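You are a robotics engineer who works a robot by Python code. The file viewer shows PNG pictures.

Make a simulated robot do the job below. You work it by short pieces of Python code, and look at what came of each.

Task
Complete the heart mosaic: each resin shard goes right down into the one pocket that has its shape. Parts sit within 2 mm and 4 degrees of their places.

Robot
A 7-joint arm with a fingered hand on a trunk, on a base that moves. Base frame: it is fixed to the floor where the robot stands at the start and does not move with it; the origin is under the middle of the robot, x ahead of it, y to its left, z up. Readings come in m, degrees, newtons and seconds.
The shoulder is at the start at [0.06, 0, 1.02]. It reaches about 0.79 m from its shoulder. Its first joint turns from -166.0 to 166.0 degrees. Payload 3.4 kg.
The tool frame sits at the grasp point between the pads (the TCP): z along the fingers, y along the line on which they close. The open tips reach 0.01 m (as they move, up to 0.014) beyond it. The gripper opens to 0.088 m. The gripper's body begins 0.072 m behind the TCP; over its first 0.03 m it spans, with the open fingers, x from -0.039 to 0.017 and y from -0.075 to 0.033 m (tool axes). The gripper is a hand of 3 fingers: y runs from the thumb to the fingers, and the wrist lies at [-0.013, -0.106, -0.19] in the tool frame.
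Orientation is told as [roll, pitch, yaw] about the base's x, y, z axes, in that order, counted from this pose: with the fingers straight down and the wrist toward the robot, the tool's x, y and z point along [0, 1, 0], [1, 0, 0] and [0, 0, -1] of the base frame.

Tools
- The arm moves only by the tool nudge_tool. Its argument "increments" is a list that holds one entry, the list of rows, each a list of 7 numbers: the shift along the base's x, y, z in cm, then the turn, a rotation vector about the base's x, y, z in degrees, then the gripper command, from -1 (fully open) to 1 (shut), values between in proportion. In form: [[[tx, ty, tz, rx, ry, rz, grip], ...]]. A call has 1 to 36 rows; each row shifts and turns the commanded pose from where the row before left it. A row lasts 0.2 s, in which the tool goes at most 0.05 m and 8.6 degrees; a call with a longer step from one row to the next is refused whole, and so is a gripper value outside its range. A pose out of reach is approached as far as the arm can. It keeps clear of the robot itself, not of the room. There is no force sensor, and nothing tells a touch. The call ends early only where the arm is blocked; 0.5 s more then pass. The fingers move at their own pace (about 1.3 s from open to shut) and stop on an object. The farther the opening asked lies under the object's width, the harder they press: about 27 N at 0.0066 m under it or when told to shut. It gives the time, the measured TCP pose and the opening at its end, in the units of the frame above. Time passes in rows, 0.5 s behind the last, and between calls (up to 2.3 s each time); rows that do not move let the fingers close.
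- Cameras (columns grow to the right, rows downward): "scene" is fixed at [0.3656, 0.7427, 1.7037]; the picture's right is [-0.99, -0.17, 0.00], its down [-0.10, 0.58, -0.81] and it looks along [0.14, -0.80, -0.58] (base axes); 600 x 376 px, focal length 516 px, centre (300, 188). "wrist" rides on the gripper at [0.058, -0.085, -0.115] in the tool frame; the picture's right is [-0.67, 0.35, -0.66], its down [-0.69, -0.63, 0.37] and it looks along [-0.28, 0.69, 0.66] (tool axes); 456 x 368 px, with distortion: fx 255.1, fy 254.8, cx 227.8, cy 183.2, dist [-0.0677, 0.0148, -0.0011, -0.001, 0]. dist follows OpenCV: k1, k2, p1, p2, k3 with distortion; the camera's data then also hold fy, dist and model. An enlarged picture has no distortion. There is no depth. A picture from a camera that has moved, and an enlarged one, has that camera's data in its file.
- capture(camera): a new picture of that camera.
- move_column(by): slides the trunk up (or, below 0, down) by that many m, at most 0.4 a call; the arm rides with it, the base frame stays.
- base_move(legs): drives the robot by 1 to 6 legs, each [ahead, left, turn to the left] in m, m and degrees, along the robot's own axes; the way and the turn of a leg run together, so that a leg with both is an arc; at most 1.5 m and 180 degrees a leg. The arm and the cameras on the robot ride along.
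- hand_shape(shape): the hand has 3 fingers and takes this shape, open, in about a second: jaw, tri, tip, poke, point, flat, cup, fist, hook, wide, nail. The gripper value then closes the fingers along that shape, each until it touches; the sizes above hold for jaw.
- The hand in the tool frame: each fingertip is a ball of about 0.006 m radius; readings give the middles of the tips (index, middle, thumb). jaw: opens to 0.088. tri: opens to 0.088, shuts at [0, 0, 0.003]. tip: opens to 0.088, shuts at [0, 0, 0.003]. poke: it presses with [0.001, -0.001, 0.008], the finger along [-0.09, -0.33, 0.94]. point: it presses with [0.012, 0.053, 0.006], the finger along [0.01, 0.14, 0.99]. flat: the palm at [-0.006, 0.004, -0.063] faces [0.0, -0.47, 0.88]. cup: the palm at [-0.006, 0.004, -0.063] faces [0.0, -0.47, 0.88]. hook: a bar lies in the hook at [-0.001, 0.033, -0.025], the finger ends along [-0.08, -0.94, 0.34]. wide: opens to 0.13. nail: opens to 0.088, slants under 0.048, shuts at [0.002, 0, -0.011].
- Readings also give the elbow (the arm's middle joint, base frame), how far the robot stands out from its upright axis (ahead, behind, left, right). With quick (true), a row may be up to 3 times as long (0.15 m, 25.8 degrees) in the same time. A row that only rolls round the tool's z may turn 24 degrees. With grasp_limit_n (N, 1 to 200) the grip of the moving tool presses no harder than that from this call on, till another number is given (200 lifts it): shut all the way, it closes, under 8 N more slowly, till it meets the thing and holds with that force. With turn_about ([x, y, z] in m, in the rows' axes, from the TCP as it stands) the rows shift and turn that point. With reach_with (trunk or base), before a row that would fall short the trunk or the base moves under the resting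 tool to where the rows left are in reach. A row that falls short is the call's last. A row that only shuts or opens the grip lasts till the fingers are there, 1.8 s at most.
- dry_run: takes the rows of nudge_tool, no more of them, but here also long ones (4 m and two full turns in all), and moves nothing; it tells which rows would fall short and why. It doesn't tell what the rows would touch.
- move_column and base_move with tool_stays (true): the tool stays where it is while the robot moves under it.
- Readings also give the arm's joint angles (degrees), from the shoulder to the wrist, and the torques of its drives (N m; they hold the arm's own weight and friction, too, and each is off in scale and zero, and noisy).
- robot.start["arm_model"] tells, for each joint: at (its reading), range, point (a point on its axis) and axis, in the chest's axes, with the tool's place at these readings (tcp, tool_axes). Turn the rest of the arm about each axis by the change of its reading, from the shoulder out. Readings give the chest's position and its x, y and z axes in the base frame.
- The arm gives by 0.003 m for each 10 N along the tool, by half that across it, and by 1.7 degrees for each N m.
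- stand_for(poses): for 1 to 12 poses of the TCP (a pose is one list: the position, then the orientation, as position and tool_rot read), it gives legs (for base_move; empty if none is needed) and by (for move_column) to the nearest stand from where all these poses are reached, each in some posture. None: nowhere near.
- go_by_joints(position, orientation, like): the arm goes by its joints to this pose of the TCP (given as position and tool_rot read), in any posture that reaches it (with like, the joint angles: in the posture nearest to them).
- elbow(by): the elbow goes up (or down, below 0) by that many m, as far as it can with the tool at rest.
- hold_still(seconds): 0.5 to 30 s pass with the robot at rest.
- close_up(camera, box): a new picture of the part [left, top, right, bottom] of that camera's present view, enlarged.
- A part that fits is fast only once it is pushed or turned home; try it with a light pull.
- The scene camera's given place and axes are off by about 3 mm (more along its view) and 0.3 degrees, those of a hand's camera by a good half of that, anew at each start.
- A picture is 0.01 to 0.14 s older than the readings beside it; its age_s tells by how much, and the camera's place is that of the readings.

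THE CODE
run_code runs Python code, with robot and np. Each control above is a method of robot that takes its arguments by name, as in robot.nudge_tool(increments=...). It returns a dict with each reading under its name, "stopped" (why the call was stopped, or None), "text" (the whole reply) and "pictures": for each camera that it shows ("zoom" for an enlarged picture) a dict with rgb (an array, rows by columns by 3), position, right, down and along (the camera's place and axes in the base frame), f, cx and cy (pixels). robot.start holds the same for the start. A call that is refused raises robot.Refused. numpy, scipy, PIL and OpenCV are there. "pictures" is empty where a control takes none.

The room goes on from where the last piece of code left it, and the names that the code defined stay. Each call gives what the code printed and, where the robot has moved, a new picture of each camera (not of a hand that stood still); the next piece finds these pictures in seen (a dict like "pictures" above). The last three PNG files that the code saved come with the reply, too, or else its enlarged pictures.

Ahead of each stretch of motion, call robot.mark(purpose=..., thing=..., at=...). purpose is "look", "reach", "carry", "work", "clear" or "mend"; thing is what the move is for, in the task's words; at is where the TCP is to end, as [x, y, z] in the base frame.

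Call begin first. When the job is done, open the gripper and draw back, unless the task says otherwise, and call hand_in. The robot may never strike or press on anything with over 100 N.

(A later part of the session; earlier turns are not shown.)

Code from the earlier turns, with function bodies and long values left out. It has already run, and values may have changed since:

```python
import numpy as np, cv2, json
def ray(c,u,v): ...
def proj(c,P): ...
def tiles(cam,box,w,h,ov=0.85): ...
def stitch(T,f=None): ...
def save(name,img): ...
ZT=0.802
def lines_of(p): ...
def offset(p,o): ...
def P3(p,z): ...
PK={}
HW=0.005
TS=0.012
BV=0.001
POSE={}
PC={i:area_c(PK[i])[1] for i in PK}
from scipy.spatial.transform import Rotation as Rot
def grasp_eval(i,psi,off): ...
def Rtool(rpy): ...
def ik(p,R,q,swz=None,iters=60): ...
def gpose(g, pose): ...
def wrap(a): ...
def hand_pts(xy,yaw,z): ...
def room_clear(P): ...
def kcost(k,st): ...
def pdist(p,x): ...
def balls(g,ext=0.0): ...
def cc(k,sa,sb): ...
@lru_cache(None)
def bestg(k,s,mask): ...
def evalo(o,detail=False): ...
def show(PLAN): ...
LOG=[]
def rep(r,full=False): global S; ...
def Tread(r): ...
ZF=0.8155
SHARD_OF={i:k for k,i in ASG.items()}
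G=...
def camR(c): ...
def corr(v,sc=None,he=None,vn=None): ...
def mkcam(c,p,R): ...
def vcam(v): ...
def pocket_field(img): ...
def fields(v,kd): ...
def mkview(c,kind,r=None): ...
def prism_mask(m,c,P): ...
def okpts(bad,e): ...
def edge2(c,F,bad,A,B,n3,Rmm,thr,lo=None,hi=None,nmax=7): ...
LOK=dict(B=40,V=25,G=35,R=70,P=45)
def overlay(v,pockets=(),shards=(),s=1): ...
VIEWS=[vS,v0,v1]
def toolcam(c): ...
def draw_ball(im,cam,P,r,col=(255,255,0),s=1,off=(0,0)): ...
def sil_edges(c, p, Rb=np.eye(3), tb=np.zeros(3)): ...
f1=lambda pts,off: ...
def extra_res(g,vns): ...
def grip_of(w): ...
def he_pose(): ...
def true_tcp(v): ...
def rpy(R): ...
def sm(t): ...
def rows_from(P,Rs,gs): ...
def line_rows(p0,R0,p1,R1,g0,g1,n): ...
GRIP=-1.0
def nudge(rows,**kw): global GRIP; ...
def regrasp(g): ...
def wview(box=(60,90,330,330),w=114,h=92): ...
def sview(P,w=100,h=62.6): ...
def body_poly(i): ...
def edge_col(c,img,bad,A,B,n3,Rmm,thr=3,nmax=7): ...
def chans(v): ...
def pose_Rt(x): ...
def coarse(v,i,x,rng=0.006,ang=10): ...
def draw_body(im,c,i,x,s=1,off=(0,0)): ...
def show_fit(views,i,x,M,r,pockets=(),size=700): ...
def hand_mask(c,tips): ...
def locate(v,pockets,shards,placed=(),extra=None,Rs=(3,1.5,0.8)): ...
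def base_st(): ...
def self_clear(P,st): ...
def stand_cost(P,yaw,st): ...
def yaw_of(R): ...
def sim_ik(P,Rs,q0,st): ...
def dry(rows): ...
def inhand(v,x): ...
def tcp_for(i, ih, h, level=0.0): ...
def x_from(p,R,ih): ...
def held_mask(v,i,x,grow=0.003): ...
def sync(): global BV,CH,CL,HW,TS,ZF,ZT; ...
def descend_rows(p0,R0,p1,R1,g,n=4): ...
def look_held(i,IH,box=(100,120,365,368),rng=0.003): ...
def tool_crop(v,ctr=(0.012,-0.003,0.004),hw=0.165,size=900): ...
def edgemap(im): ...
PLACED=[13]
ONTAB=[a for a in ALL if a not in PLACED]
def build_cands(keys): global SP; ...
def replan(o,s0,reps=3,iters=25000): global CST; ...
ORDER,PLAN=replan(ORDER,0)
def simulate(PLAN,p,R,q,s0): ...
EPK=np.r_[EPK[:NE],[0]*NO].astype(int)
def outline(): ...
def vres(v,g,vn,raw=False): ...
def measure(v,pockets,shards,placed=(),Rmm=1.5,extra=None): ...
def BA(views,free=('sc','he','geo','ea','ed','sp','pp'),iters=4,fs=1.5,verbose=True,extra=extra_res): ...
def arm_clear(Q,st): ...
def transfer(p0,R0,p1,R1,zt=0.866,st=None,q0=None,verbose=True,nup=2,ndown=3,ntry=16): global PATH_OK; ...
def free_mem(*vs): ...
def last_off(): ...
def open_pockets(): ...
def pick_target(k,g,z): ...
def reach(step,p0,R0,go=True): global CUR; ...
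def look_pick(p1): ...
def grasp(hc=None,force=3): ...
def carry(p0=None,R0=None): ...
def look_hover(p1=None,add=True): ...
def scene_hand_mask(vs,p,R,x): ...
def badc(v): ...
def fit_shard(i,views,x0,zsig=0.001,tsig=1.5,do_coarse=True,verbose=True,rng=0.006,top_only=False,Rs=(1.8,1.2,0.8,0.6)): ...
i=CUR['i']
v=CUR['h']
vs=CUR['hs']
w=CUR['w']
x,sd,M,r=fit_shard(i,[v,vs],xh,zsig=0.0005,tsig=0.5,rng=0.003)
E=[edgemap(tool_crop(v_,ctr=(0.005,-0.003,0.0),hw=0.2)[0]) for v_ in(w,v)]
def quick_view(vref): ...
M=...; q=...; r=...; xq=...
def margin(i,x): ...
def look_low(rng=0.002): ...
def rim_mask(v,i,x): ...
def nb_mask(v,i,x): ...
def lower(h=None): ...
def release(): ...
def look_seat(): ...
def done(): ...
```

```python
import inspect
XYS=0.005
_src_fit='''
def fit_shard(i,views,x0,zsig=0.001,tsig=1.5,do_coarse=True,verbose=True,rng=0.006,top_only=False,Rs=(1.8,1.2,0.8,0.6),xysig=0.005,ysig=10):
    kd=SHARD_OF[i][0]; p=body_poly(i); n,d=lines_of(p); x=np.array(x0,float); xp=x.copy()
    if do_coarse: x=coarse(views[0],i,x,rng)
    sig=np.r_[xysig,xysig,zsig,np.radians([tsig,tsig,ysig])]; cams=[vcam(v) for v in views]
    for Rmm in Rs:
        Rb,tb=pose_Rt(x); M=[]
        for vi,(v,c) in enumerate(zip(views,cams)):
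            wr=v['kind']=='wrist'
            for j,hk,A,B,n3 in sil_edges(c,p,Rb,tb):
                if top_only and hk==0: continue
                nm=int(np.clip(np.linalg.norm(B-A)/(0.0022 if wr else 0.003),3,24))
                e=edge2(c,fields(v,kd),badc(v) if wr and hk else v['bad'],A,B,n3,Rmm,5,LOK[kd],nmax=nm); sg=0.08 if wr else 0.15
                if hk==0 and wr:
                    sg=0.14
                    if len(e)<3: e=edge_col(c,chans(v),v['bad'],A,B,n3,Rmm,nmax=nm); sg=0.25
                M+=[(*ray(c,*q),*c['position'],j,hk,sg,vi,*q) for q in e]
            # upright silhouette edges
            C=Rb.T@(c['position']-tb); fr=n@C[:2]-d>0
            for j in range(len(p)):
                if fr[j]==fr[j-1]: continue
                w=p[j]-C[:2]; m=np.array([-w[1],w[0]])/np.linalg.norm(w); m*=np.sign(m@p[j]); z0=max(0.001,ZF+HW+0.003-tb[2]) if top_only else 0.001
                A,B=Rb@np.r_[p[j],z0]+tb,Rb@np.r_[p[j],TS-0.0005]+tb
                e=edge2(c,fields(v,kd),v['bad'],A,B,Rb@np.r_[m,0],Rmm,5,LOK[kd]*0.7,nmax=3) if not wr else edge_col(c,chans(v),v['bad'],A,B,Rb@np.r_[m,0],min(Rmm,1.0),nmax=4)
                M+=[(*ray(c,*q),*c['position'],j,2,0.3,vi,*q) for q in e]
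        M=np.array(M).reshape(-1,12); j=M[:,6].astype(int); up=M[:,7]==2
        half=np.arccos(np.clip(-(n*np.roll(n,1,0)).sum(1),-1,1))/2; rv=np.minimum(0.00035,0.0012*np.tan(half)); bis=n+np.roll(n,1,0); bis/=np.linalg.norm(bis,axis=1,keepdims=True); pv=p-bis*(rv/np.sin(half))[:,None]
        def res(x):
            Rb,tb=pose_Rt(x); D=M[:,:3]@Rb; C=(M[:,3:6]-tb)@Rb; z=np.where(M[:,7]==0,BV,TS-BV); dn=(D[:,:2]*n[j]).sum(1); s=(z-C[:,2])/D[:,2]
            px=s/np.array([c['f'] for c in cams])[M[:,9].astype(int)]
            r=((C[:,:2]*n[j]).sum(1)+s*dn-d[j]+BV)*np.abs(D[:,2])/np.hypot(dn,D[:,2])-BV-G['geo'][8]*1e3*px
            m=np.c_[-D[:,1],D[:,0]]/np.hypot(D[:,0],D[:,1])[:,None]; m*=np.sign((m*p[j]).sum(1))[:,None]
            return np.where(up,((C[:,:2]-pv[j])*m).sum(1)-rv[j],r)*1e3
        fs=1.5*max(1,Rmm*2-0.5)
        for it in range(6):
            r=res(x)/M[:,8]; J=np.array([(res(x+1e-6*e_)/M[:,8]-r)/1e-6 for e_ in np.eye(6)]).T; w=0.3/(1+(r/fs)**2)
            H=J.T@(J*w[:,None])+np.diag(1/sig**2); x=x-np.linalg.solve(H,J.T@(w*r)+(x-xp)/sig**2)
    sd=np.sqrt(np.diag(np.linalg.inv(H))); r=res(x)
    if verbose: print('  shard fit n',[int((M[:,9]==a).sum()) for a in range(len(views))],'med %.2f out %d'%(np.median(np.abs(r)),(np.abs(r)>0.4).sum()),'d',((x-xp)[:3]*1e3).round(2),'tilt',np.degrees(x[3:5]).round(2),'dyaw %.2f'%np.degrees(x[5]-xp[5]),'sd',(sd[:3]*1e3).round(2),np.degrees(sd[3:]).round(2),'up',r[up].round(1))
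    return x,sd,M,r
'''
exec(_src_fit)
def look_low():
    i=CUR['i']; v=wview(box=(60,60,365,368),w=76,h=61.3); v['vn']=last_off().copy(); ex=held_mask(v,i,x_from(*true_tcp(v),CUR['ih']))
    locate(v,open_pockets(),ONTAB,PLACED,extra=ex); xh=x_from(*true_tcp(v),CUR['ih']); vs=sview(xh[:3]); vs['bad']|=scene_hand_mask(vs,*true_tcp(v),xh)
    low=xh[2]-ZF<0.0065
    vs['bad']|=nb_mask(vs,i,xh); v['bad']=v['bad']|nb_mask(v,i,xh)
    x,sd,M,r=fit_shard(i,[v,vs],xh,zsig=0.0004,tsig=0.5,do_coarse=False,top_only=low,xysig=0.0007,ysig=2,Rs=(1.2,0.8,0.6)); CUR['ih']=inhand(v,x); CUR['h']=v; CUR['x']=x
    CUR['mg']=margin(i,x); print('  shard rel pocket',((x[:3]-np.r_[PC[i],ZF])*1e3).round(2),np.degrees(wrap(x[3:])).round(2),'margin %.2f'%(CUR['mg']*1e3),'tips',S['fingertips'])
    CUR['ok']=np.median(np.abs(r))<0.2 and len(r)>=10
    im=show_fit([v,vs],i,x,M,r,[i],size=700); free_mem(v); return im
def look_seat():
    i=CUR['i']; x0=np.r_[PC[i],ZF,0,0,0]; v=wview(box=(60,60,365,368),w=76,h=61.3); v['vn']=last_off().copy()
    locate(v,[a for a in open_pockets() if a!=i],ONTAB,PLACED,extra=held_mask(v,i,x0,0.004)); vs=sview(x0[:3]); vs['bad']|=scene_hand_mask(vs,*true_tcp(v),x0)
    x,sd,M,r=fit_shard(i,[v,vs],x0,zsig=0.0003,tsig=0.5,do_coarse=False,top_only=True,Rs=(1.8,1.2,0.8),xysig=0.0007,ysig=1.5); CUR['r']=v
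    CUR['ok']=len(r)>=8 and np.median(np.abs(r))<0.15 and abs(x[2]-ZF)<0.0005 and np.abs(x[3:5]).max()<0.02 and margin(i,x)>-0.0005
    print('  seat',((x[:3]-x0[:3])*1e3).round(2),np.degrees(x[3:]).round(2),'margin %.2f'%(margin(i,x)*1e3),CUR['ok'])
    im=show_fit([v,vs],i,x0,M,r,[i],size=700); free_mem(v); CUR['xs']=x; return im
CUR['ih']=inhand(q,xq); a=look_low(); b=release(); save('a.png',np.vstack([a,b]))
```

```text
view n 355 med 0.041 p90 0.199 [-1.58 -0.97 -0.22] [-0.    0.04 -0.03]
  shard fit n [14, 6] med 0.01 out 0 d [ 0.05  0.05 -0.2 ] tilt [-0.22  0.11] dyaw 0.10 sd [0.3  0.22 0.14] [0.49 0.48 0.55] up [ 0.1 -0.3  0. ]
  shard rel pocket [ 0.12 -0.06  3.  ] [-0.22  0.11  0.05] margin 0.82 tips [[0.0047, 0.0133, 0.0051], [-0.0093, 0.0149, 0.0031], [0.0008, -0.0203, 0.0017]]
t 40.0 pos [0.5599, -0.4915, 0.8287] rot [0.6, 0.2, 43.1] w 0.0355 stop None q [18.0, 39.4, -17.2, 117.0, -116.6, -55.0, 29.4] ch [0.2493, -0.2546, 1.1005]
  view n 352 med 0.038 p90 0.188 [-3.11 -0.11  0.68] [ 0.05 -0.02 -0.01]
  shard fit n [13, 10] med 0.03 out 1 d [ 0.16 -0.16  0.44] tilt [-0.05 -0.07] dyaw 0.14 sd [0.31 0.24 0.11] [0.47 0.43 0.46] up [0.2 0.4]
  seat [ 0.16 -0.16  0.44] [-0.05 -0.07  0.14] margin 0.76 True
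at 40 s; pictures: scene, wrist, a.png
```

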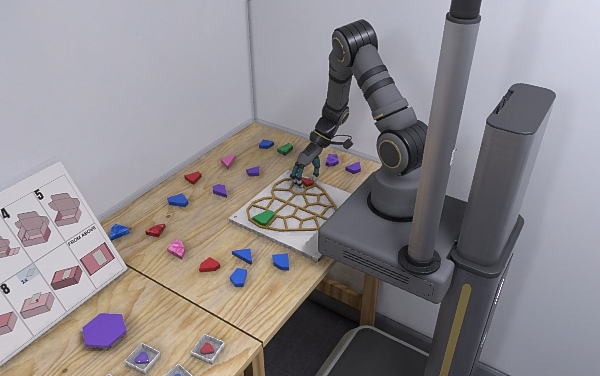

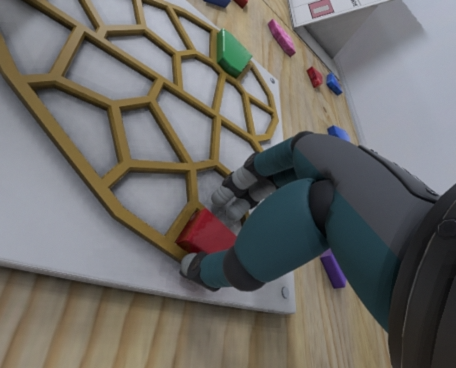

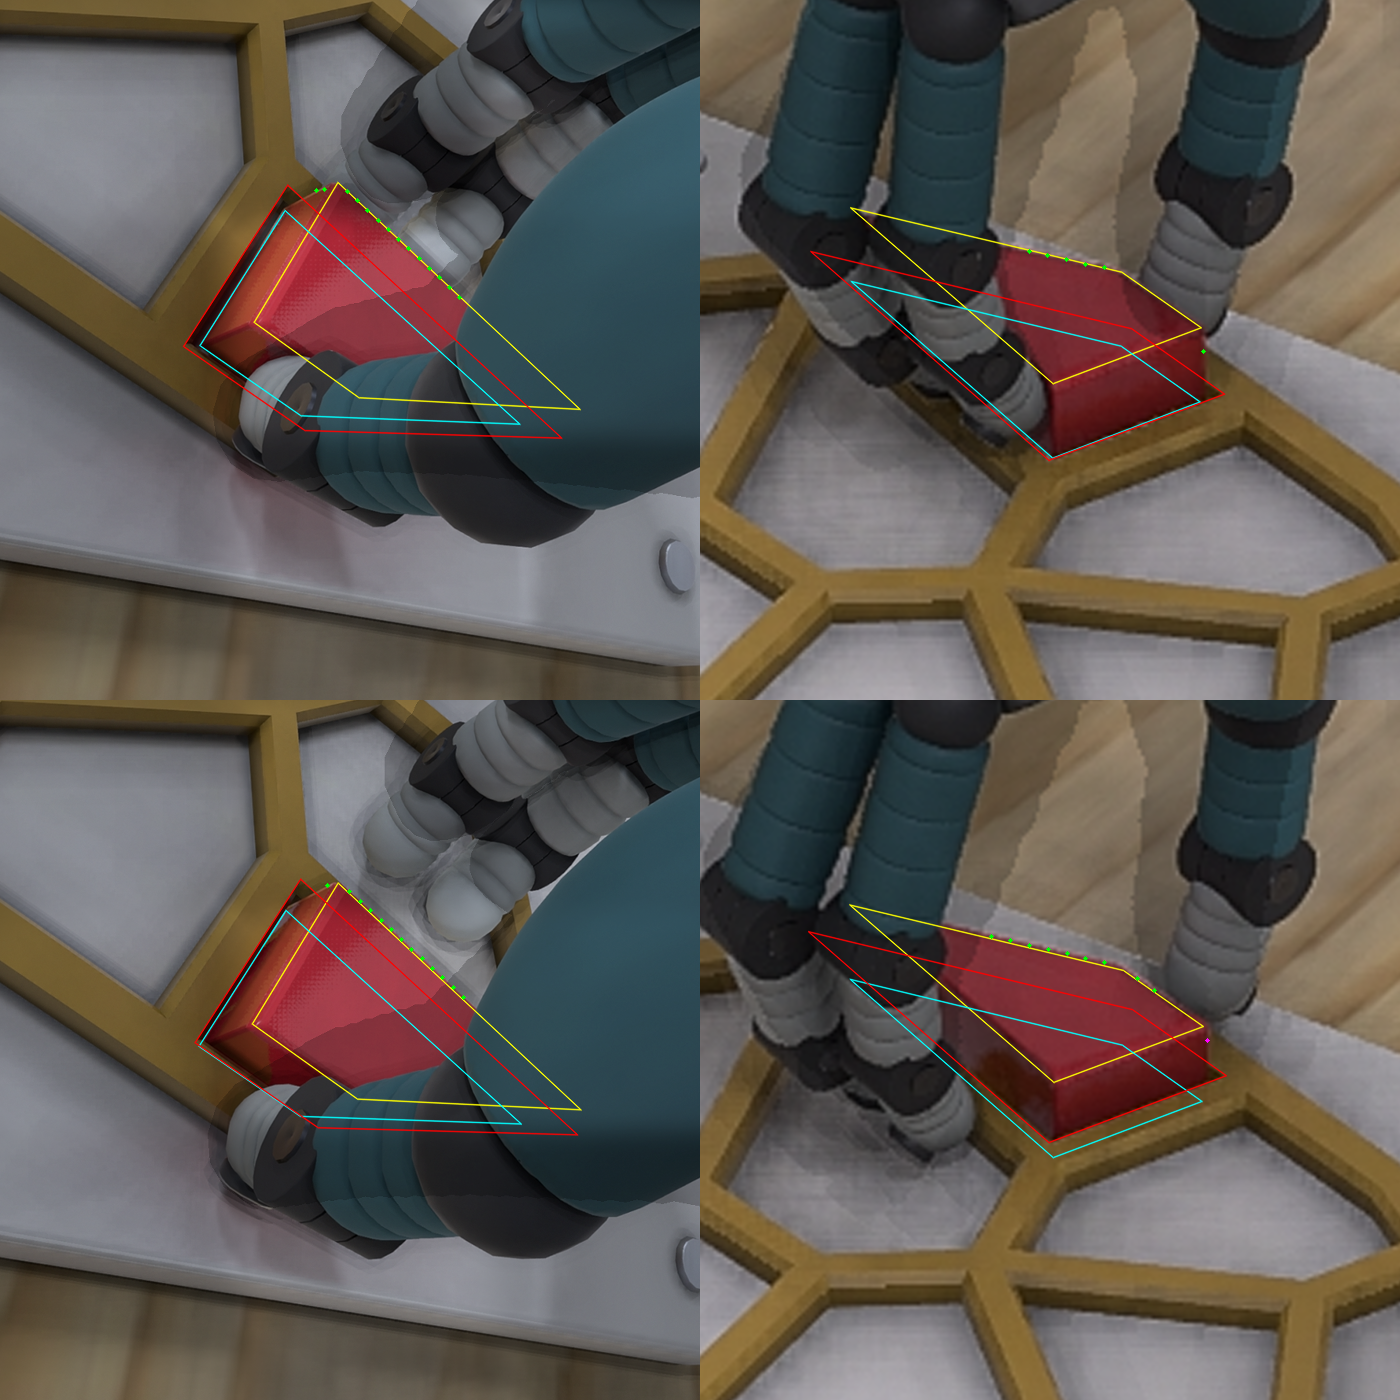

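```python
done(); VSIG=np.r_[[0.001]*3,[0.0015]*3]
CMD=list(true_tcp(CUR['r'])); CMDS=0.0003
def nudge(rows,**kw):
    global GRIP,CMDS
    r=robot.nudge_tool(increments=[rows],**kw); GRIP=rows[-1][6]; A=np.array(rows); L=np.linalg.norm(A[:,:3].sum(0))/100+np.linalg.norm(A[:,3:6].sum(0))*0.002
    for a in A: CMD[0]=CMD[0]+a[:3]/100; CMD[1]=Rot.from_rotvec(np.radians(a[3:6])).as_matrix()@CMD[1]
    CMDS=np.hypot(CMDS,min(0.0015,0.0002+L*0.012)); return rep(r)
def wview(box=(60,90,330,330),w=114,h=92):
    v=mkview(stitch(tiles('wrist',list(box),w,h)),'wrist',S); pc,Rc=true_tcp(v); pr,Rr=Tread(S); off=last_off()[:3]*0.7
    wc=1/CMDS**2; wr=1/0.001**2; p=(CMD[0]*wc+(pc+off)*wr+(pr+off)*wr)/(wc+2*wr)
    v['vn']=np.r_[p-pc,0.5*Rot.from_matrix(Rr@Rc.T).as_rotvec()]; v['vn'][:3]+=p-true_tcp(v)[0]
    v['vn0']=v['vn'].copy(); v['sig']=np.r_[[max(0.0004,1/np.sqrt(wc+2*wr))]*3,[0.0013]*3]; v['sd']=v['sig'].copy(); return v
def locate(v,pockets,shards,placed=(),extra=None,Rs=(2.2,1.3,0.8)):
    global CMDS
    for Rmm in Rs:
        n_=measure(v,pockets,shards,placed,Rmm,extra)
        if n_<4: print('  view: no landmarks'); break
        BA([v],free=(),fs=max(1.5,2*Rmm-1),verbose=False)
    if n_>=4: r=vres(v,G,v['vn'],True); print('  view n',n_,'med %.3f p90 %.3f'%(np.median(np.abs(r)),np.percentile(np.abs(r),90)),((v['vn']-v.get('vn0',0))[:3]*1e3).round(2),np.degrees(v['vn'][3:]).round(2),'sd',(v['sd'][:3]*1e3).round(2))
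    CMD[:]=true_tcp(v); CMDS=max(0.0002,v['sd'][:3].max())
def add_view(v,it=2):
    pc,Rc=true_tcp(dict(v,vn=np.zeros(6))); v['vn0']=np.r_[0.5*(np.array(S['position'])-pc),np.zeros(3)]; v['sig']=np.r_[[0.0008]*3,[0.0015]*3]; sd=v['sd'].copy()
    VIEWS.append(v); BA(VIEWS,iters=it); v['sd']=sd; CMD[:]=true_tcp(v)
def look_pick(p1):
    v=wview(box=(20,20,365,368),w=114,h=92); i=CUR['i']; locate(v,open_pockets(),ONTAB,PLACED)
    if len(v['m']['e'])>50: add_view(v)
    p,R=true_tcp(v); print('  at',((p-p1)*1e3).round(2),'own pts',int(((v['m']['t']==1)&(EPK[v['m']['e']]==i)).sum())); CUR['v']=v
    im=overlay(v,open_pockets(),ONTAB,s=0.7); free_mem(v); return im
def grasp(hc=None,force=3):
    k,i,v=CUR['k'],CUR['i'],CUR['v']; hc=hc or (0.0112 if CUR['blk'] else 0.0102)
    x,sd,M,r=fit_shard(i,[v],np.r_[POSE[k][:2],ZT,0,0,POSE[k][2]],zsig=max(0.0001,v['sd'][2]),tsig=0.06,do_coarse=False,xysig=0.001,ysig=1)
    g=regrasp(CUR['g']); xy,yaw=gpose(g,x[[0,1,5]]); p1=np.r_[xy+0.002*np.array([np.cos(yaw),np.sin(yaw)]),x[2]+hc+0.003]; R1=Rtool([0,0,np.degrees(yaw)]); p0,R0=true_tcp(v)
    assert np.linalg.norm((p1-p0)[:2])<0.006
    robot.mark(purpose='reach',thing=CUR['name'],at=[float(a) for a in p1])
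    nudge(descend_rows(p0,R0,p1,R1,GRIP,4)+[[0,0,0,0,0,0,GRIP],[0,0,0,0,0,0,1.0]],grasp_limit_n=force); print('  tips',S['fingertips'],'wd %.4f'%CUR['wd'])
    ONTAB.remove(i); free_mem(v); return look_grasp(x,p1)
def look_grasp(x,p1):
    i=CUR['i']; w=wview(box=(20,60,330,330),w=76,h=61.3); locate(w,open_pockets(),ONTAB,PLACED,held_mask(w,i,x,0.006),Rs=(1.5,0.8))
    x0=x.copy(); x0[2]=ZT; ws=sview(x[:3]); x,sd,M,r=fit_shard(i,[w],x0,zsig=max(0.0002,w['sd'][2]),tsig=0.3)
    CUR['ih']=inhand(w,x); CUR['w']=w; print('  tcp err',((true_tcp(w)[0]-p1)*1e3).round(2),'in hand',(CUR['ih'][0]*1e3).round(2))
    CUR['ok']=np.median(np.abs(r))<0.2 and len(r)>=10 and abs(np.degrees(x[5]-x0[5]))<9
    im=show_fit([w,ws],i,x,M,r,size=600); free_mem(w); return im
def look_hover(p1=None,add=True):
    i=CUR['i']; v=wview(box=(40,40,365,368),w=76,h=61.3); ex=held_mask(v,i,x_from(*true_tcp(v),CUR['ih']))
    locate(v,open_pockets(),ONTAB,PLACED,extra=ex)
    if add: add_view(v)
    xh=x_from(*true_tcp(v),CUR['ih']); vs=sview(xh[:3]); vs['bad']|=scene_hand_mask(vs,*true_tcp(v),xh)
    x,sd,M,r=fit_shard(i,[v,vs],xh,zsig=0.0005,tsig=0.6,rng=0.002,xysig=0.0015,ysig=3); CUR['ih']=inhand(v,x); CUR['h']=v; CUR['x']=x; CUR['hs']=vs
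    print('  shard rel pocket',((x[:3]-np.r_[PC[i],ZF])*1e3).round(2),np.degrees(wrap(x[3:])).round(2),'in hand',(CUR['ih'][0]*1e3).round(2),'tips',S['fingertips'])
    CUR['ok']=np.median(np.abs(r))<0.2 and len(r)>=12 and sd[:2].max()<0.0005
    im=show_fit([v,vs],i,x,M,r,[i],size=700); free_mem(v); return im
im=reach(PLAN[0],*CMD); save('a.png',im)
```

```text
path lam 0.0 gam 1.00 bulge 0.00 rows 17 room 0.085 self 0.106 arm 0.153 d 0.33-0.52 ry 101>-31 jm 45 js 12 q [-24.  66.  15.  61. -61.  32.  72.]
  dry: every row is in reach
t 44.6 pos [0.9251, -0.2305, 0.8334] rot [0.0, -0.2, -22.2] w 0.0457 stop None q [-23.1, 66.3, 15.8, 60.8, -62.5, 32.6, 72.5] ch [0.251, -0.2545, 1.1002]
  view n 91 med 0.063 p90 0.167 [-0.54 -0.67 -0.01] [0.06 0.03 0.04] sd [0.14 0.09 0.17]
sc [-3.26 -2.31  2.34] [-0.12  0.04  0.08] he [-2.05 -0.27 -1.46] [-0.01 -0.03  0.23] geo 800.85 814.72 13.66 0.87 5.18 1.04 1.16 0.46 -0.24
  med 0.059 0.078 0.032 0.039 0.020 0.034 0.026 0.031 0.029
  at [ 1.03 -0.79  0.01] own pts 16
at 45 s; pictures: scene, wrist, a.png
```

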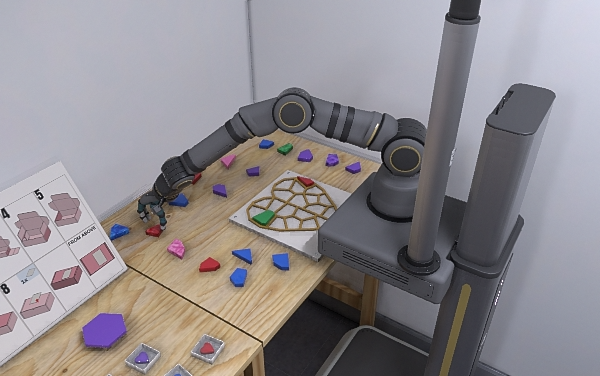

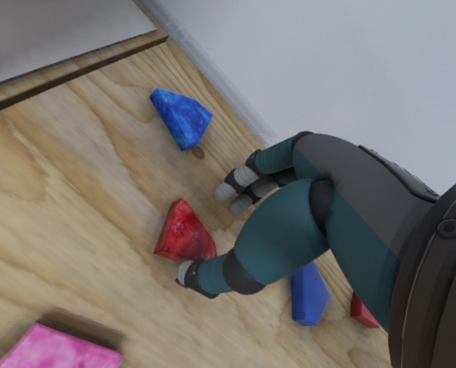

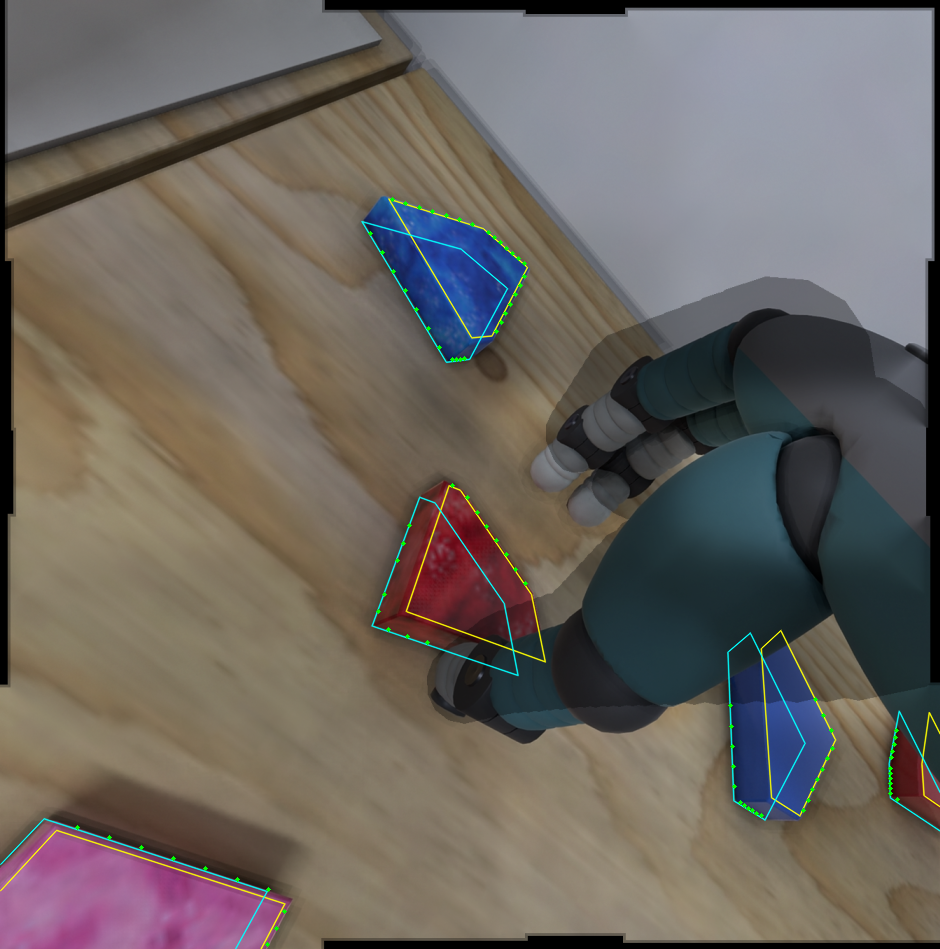

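```python
a=grasp(); save('a.png',a)
if CUR['ok']: save('b.png',carry())
```

```text
shard fit n [41] med 0.02 out 1 d [0.03 0.04 0.03] tilt [-0. -0.] dyaw 0.16 sd [0.1  0.1  0.15] [0.06 0.06 0.23] up [0.1 0.5]
t 47.4 pos [0.9233, -0.228, 0.8134] rot [0.0, 0.2, -22.1] w 0.0228 stop None q [-23.8, 68.9, 14.8, 59.4, -62.8, 31.5, 73.6] ch [0.251, -0.2545, 1.1002]
  tips [[0.0055, 0.017, 0.0035], [-0.009, 0.015, 0.0023], [-0.0002, -0.0214, 0.0037]] wd 0.0302
  view n 47 med 0.035 p90 0.065 [-0.71 -0.56  0.4 ] [-0.04  0.01 -0.1 ] sd [0.14 0.16 0.18]
  shard fit n [36] med 0.03 out 0 d [-1.76  1.85 -0.03] tilt [-0.03  0.02] dyaw -0.83 sd [0.14 0.13 0.18] [0.28 0.28 0.34] up [0.4 0.4 0.4]
  tcp err [-1.21 -0.74  0.4 ] in hand [ 1.21 -4.35 13.67]
  path lam 0.0 gam 1.00 bulge 0.04 rows 14 room 0.097 self 0.130 arm 0.170 d 0.27-0.52 ry -31>-15 jm 12 js 21 q [  -0.   27.    9.  137. -149.   23.  160.]
  dry: every row is in reach
t 50.8 pos [0.6696, -0.387, 0.842] rot [0.1, 0.1, -29.1] w 0.0224 stop None q [10.2, 28.4, 19.2, 135.7, -142.7, 24.7, 150.0] ch [0.2493, -0.2532, 1.0999]
  view n 249 med 0.138 p90 0.483 [-0.24  0.12  0.95] [-0.03  0.08 -0.06] sd [0.06 0.08 0.1 ]
sc [-3.18 -2.17  2.25] [-0.12  0.03  0.08] he [-2.09 -0.28 -1.51] [-0.01 -0.04  0.23] geo 800.63 814.54 13.77 0.84 5.16 1.01 1.22 0.47 -0.32
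  med 0.063 0.077 0.033 0.039 0.019 0.043 0.026 0.042 0.031 0.069
  shard fit n [40, 27] med 0.04 out 0 d [0.49 0.57 0.07] tilt [0.55 0.04] dyaw -0.44 sd [0.14 0.15 0.19] [0.35 0.44 0.39] up [0.1 0.1 0.2 0.3 0.3 0.3]
  shard rel pocket [ 1.32  0.23 13.92] [ 0.55  0.04 -0.2 ] in hand [ 1.95 -4.2  13.6 ] tips [[0.0055, 0.017, 0.0035], [-0.0095, 0.0139, 0.0031], [0.0002, -0.0213, 0.0017]]
at 51 s; pictures: scene, wrist, a.png, b.png
```

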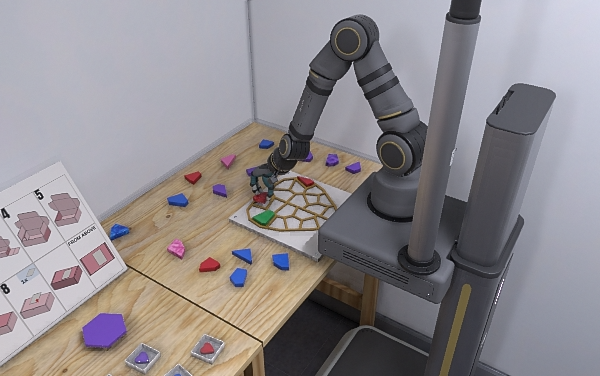

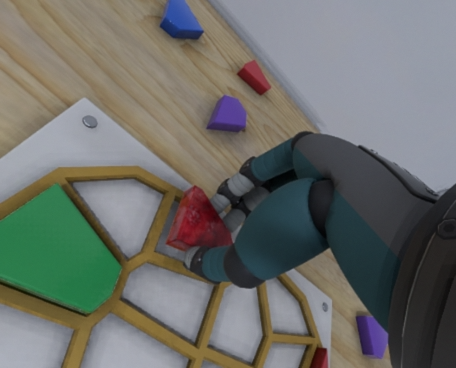

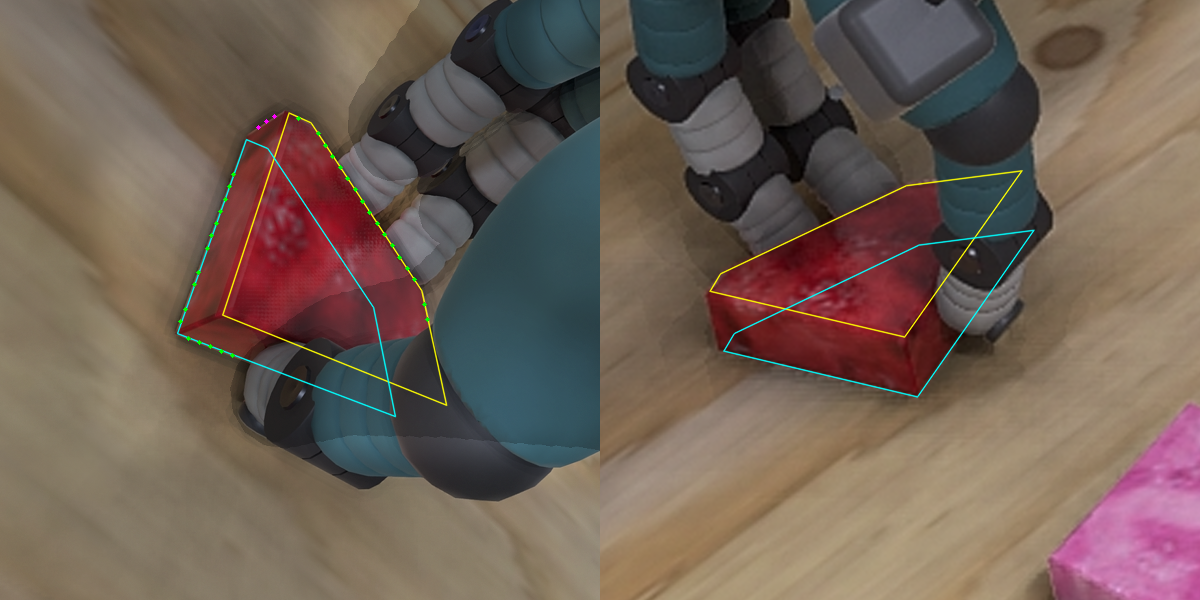

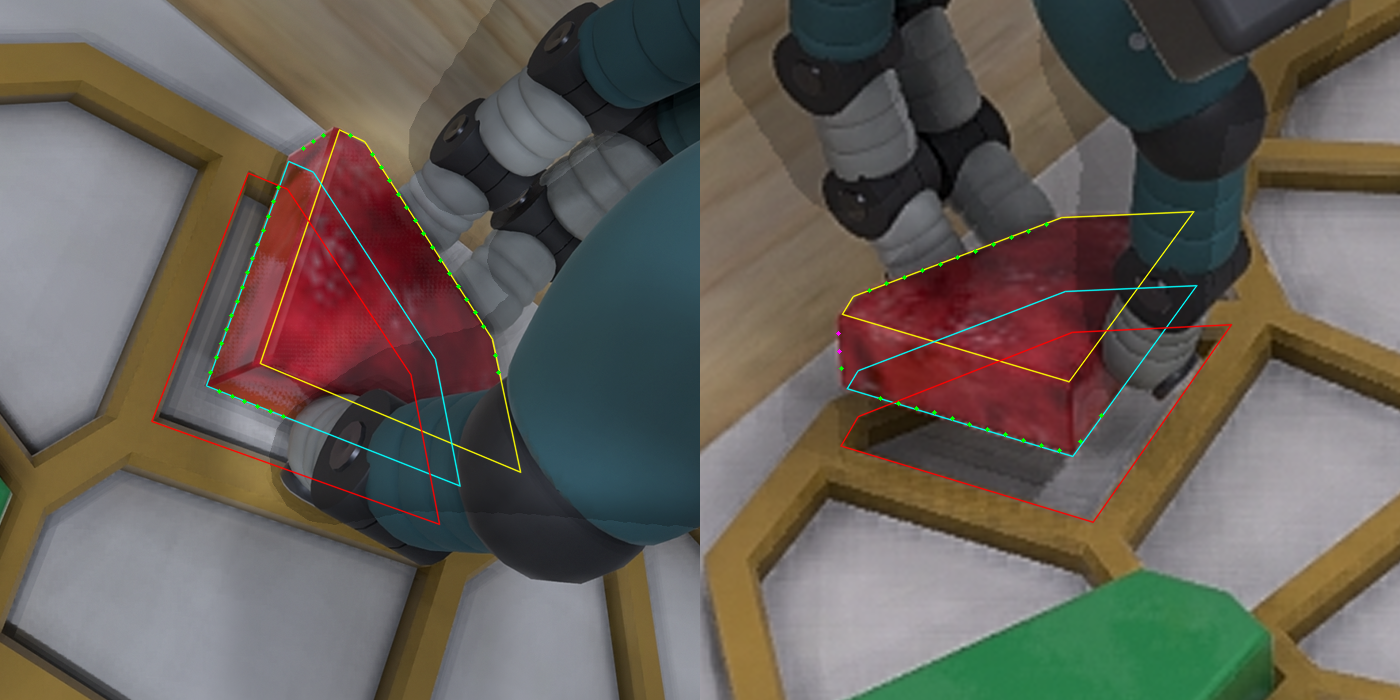

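```python
def put():
    a=lower()
    if CUR['ok'] and CUR['mg']>-0.0004:
        b=release(); save('a.png',np.vstack([a,b]))
    else: CUR['ok']=False; save('a.png',a)
put()
for ty in range(4):
    for hk in range(3):
        r=np.concatenate([vres(v,G,v['vn'],True)[(v['m']['t']==ty)&(v['m']['hk']==hk)] for v in VIEWS[2:]])
        if len(r): print(ty,hk,len(r),np.percentile(r,[10,50,90]).round(2))
```

```text
lower to 1.4
t 52.0 pos [0.6667, -0.3865, 0.8296] rot [0.1, -0.1, -29.1] w 0.0226 stop None q [17.5, 32.9, 25.9, 135.4, -142.9, 29.1, 146.5] ch [0.2491, -0.2531, 1.1001]
  view n 211 med 0.055 p90 0.321 [-0.2  -0.12  0.27] [-0.1   0.14 -0.  ] sd [0.05 0.05 0.09]
  shard fit n [18, 12] med 0.02 out 1 d [0.06 0.13 0.05] tilt [ 0.48 -0.1 ] dyaw 0.78 sd [0.23 0.28 0.3 ] [0.49 0.48 0.54] up [0.  0.5]
  shard rel pocket [-0.51 -0.12  1.7 ] [ 0.48 -0.1   0.53] margin 0.19 tips [[0.0055, 0.017, 0.0035], [-0.0095, 0.0139, 0.0031], [0.0002, -0.0213, 0.0017]]
t 54.0 pos [0.666, -0.3868, 0.826] rot [0.1, 0.1, -29.1] w 0.0412 stop None q [17.5, 33.4, 25.9, 135.3, -143.0, 29.4, 146.5] ch [0.2494, -0.2532, 1.1]
  view n 208 med 0.066 p90 0.327 [-0.5   0.29 -1.78] [ 0.04  0.04 -0.08] sd [0.05 0.06 0.09]
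  shard fit n [18, 14] med 0.04 out 2 d [-0.33  0.01  0.13] tilt [-0.09 -0.08] dyaw 0.19 sd [0.2  0.25 0.24] [0.48 0.47 0.52] up [0.1 0.4]
  seat [-0.33  0.01  0.13] [-0.09 -0.08  0.19] margin 0.45 True
0 0 321 [-0.12 -0.01  0.17]
0 1 207 [-0.07  0.01  0.29]
0 2 99 [-0.1  -0.03  0.03]
1 0 276 [-0.1   0.01  0.1 ]
1 1 327 [-0.12 -0.01  0.08]
2 1 35 [-0.11  0.03  0.13]
3 0 11 [-0.67 -0.31 -0.03]
3 2 83 [-0.1   0.    0.05]
at 54 s; pictures: scene, wrist, a.png
```

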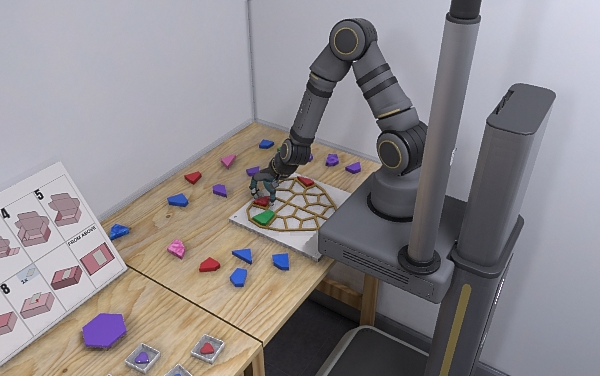

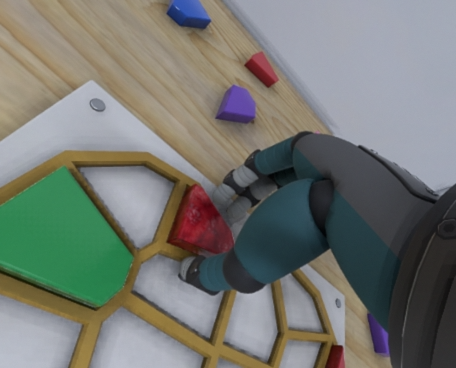

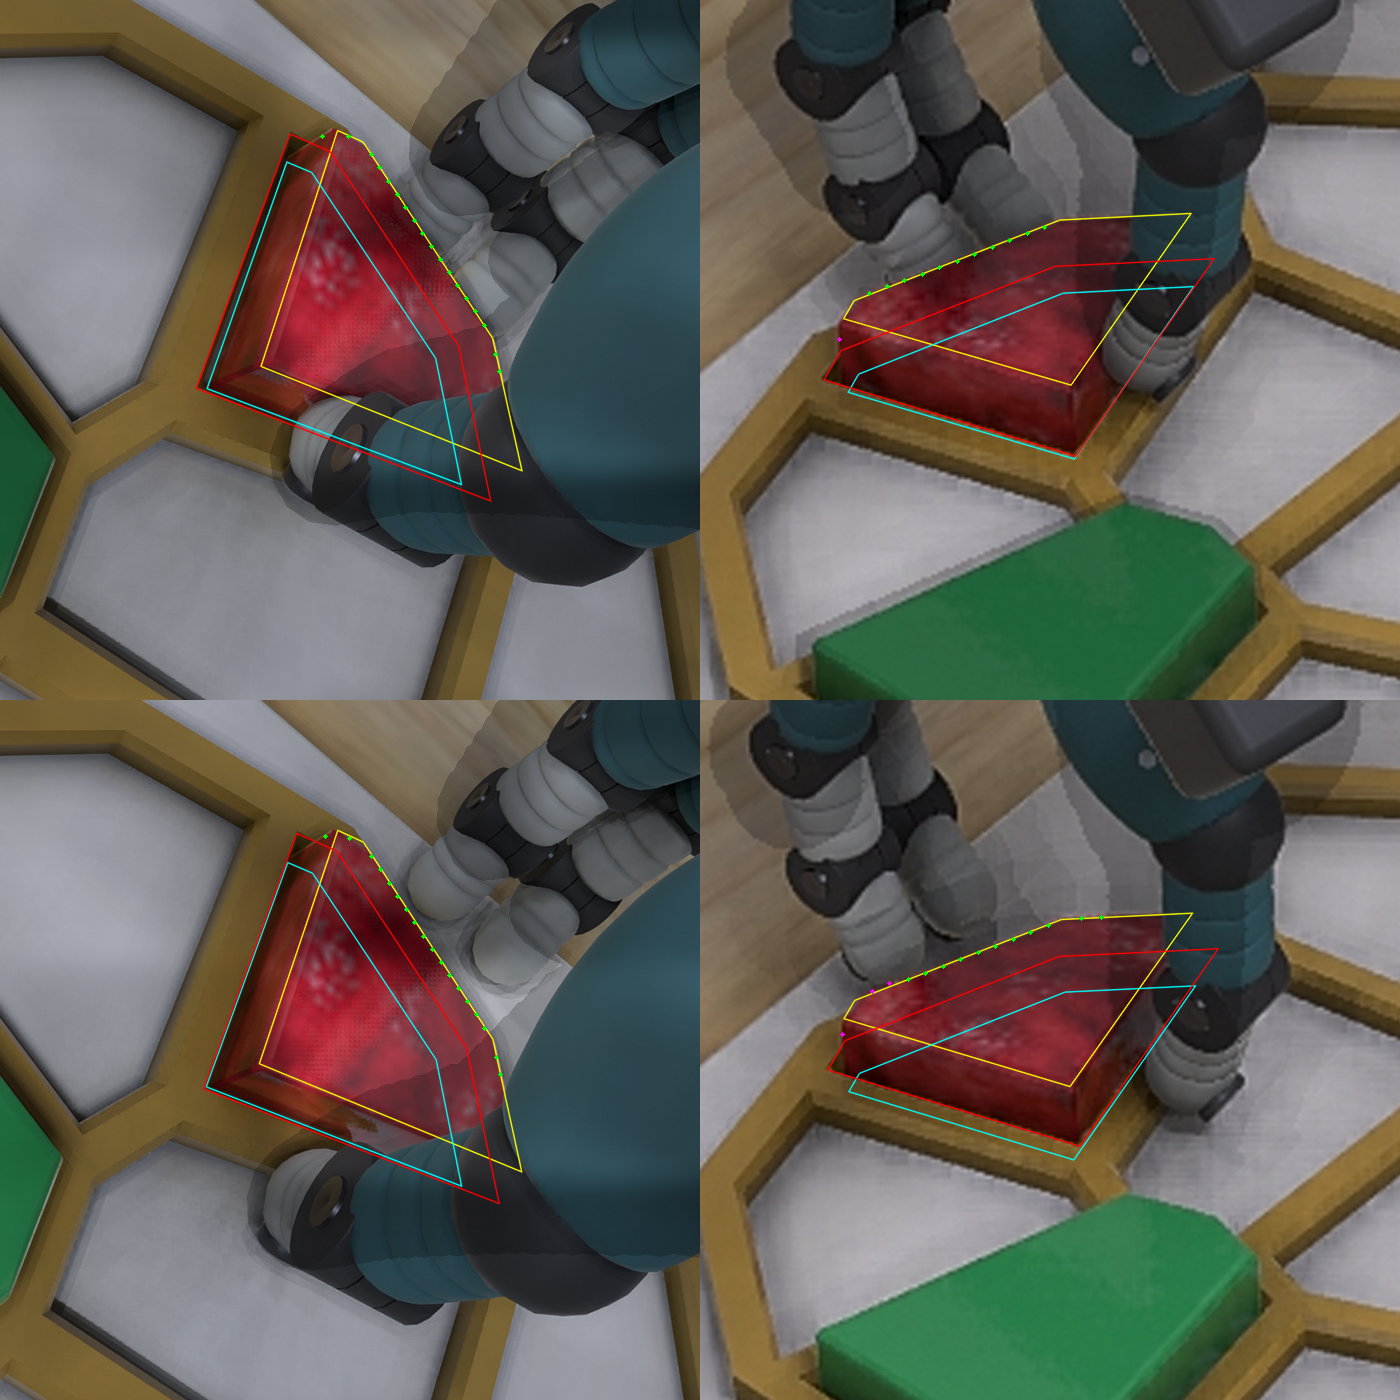

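```python
done()
def lower(h=None):
    i=CUR['i']; p0,R0=true_tcp(CUR['h']); zb=CUR['ih'][0][2]-0.0100
    if h is None: h=(TS-zb+0.0004) if CUR['blk'] else max(0.0015,HW-zb+0.0008)
    p1,R1=tcp_for(i,CUR['ih'],h,level=0.5); assert np.linalg.norm((p1-p0)[:2])<0.008; print('  lower to %.1f'%(h*1e3))
    robot.mark(purpose='carry',thing=CUR['name'],at=[float(a) for a in p1]); nudge(descend_rows(p0,R0,p1,R1,1.0,4 if p0[2]-p1[2]>0.006 else 3)); return look_low()
simulate(PLAN[:5],*CMD,S['joint angles'],0)
```

```text
P3  path lam 0.0 gam 1.00 bulge 0.00 rows 13 room 0.097 self 0.130 arm 0.196 d 0.27-0.45 ry -14>-28 jm 21 js 9 q [-21.  57.  24.  89. -94.  30. 101.]
    path lam 0.5 gam 1.00 bulge 0.00 rows 20 room 0.097 self 0.184 arm 0.179 d 0.38-0.46 ry -28>138 jm 10 js 14 q [  17.   52.   -2.   86. -153.  -73.   26.]
B2  path lam 0.0 gam 0.45 bulge -0.04 rows 22 room 0.059 self 0.165 arm 0.179 d 0.35-0.51 ry 138>-27 jm 10 js 15 q [-20.  64.  -1.  67. -45.  21.  66.]
    path lam 0.0 gam 2.20 bulge 0.00 rows 21 room 0.059 self 0.127 arm 0.179 d 0.34-0.51 ry -27>126 jm 12 js 17 q [  28.   39.   11.  114. -152.  -54.   32.]
V1  path lam 0.0 gam 1.00 bulge 0.00 rows 18 room 0.021 self 0.137 arm 0.082 d 0.36-0.41 ry 126>50 jm 12 js 4 q [  45.   47.    5.  102. -104.  -25.   59.]
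    path lam 0.0 gam 1.00 bulge 0.00 rows 15 room 0.021 self 0.128 arm 0.082 d 0.36-0.41 ry 50>101 jm 28 js 4 q [  31.   38.   11.  116. -136.  -44.   41.]
V5  path lam 0.5 gam 1.50 bulge 0.00 rows 26 room 0.100 self 0.130 arm 0.160 d 0.36-0.53 ry 101>-96 jm 28 js 12 q [ -0.  74.  34.  58. -74.  77. 127.]
    path lam 0.5 gam 0.45 bulge 0.00 rows 25 room 0.100 self 0.110 arm 0.148 d 0.34-0.53 ry -96>100 jm 29 js 13 q [  39.   37.   12.  119. -134.  -43.   40.]
B1  path lam 0.0 gam 1.00 bulge 0.00 rows 24 room 0.058 self 0.110 arm 0.148 d 0.34-0.55 ry 100>-60 jm 29 js 14 q [ 12.  75.  -4.  45. -39.  47.  86.]
    path lam 0.0 gam 1.50 bulge 0.00 rows 32 room 0.058 self 0.051 arm 0.154 d 0.29-0.55 ry -60>138 jm 30 js 13 q [ -27.   35.  -30.  131. -132.  -61.    2.]
at 54 s; pictures: none, as the robot has not moved
```

```python
def fetch():
    im=reach(PLAN[0],*CMD); a=grasp(); im=cv2.resize(im,(600,600),interpolation=cv2.INTER_AREA); save('a.png',np.hstack([im,a]))
    if CUR['ok']: save('b.png',carry())
fetch()
```

```text
path lam 0.0 gam 1.00 bulge 0.00 rows 13 room 0.096 self 0.130 arm 0.210 d 0.27-0.45 ry -14>-28 jm 21 js 9 q [-20.  54.  26.  89. -90.  31.  97.]
  dry: every row is in reach
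t 57.2 pos [0.8459, -0.1644, 0.8321] rot [0.0, -0.2, -12.7] w 0.0607 stop None q [-19.0, 55.2, 27.0, 88.4, -91.2, 32.0, 97.1] ch [0.2497, -0.2528, 1.1]
  view n 39 med 0.035 p90 0.071 [ 0.61 -0.55  0.56] [ 0.05  0.09 -0.01] sd [0.12 0.32 0.29]
  at [ 1.51  1.28 -0.43] own pts 12
  shard fit n [32] med 0.08 out 2 d [0.08 1.48 0.09] tilt [ 0. -0.] dyaw 0.27 sd [0.14 0.26 0.25] [0.06 0.06 0.2 ] up [ 0.3  0.3 -0.4]
t 59.9 pos [0.8446, -0.1651, 0.8121] rot [-0.1, -0.2, -12.3] w 0.0422 stop None q [-20.2, 57.6, 25.5, 87.5, -94.4, 30.9, 100.2] ch [0.2497, -0.2528, 1.1]
  tips [[0.0055, 0.0262, 0.0034], [-0.0088, 0.0265, 0.0028], [0.0009, -0.0294, 0.0024]] wd 0.0450
  view n 26 med 0.036 p90 0.061 [0.19 0.04 0.27] [-0.02 -0.05 -0.11] sd [0.35 0.31 0.31]
  shard fit n [20] med 0.05 out 0 d [-0.03 -0.86 -0.07] tilt [-0.02  0.04] dyaw -0.95 sd [0.21 0.4  0.29] [0.29 0.29 0.38] up [-0.  -0.  -0.1]
  tcp err [ 0.35  0.19 -0.07] in hand [-2.08 -1.67 13.29]
  path lam 0.5 gam 1.00 bulge 0.00 rows 20 room 0.095 self 0.185 arm 0.181 d 0.39-0.46 ry -28>139 jm 10 js 15 q [  17.   51.   -2.   87. -154.  -74.   26.]
  dry: every row is in reach
t 64.4 pos [0.6193, -0.4798, 0.8393] rot [-0.1, 0.5, 97.0] w 0.0422 stop None q [65.7, 87.1, 76.8, 88.1, -50.3, 84.6, -104.7] ch [0.2496, -0.2558, 1.0931]
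  view n 373 med 0.088 p90 0.407 [-1.69 -0.71  0.93] [ 0.05 -0.    0.02] sd [0.08 0.06 0.08]
sc [-2.84 -1.57  2.91] [-0.1   0.    0.07] he [-2.   -0.31 -1.54] [-0.   -0.03  0.22] geo 800.58 814.44 13.83 0.85 5.21 1.03 1.26 0.49 -0.34
  med 0.061 0.085 0.033 0.041 0.023 0.041 0.022 0.048 0.033 0.058 0.051
  shard fit n [21, 20] med 0.08 out 1 d [-0.4  -0.21 -0.39] tilt [-0.93  0.59] dyaw -1.14 sd [0.13 0.09 0.11] [0.34 0.36 0.19] up [-0.2 -0.1 -0.2 -0.2 -0.1 -0.1  0.3  0.2  0.1]
  shard rel pocket [-2.13 -0.61 12.49] [-0.93  0.59 -1.06] in hand [-1.65 -1.83 13.68] tips [[0.0041, 0.0249, 0.0027], [-0.0088, 0.0265, 0.0028], [0.0012, -0.0292, 0.0023]]
at 64 s; pictures: scene, wrist, a.png, b.png
```

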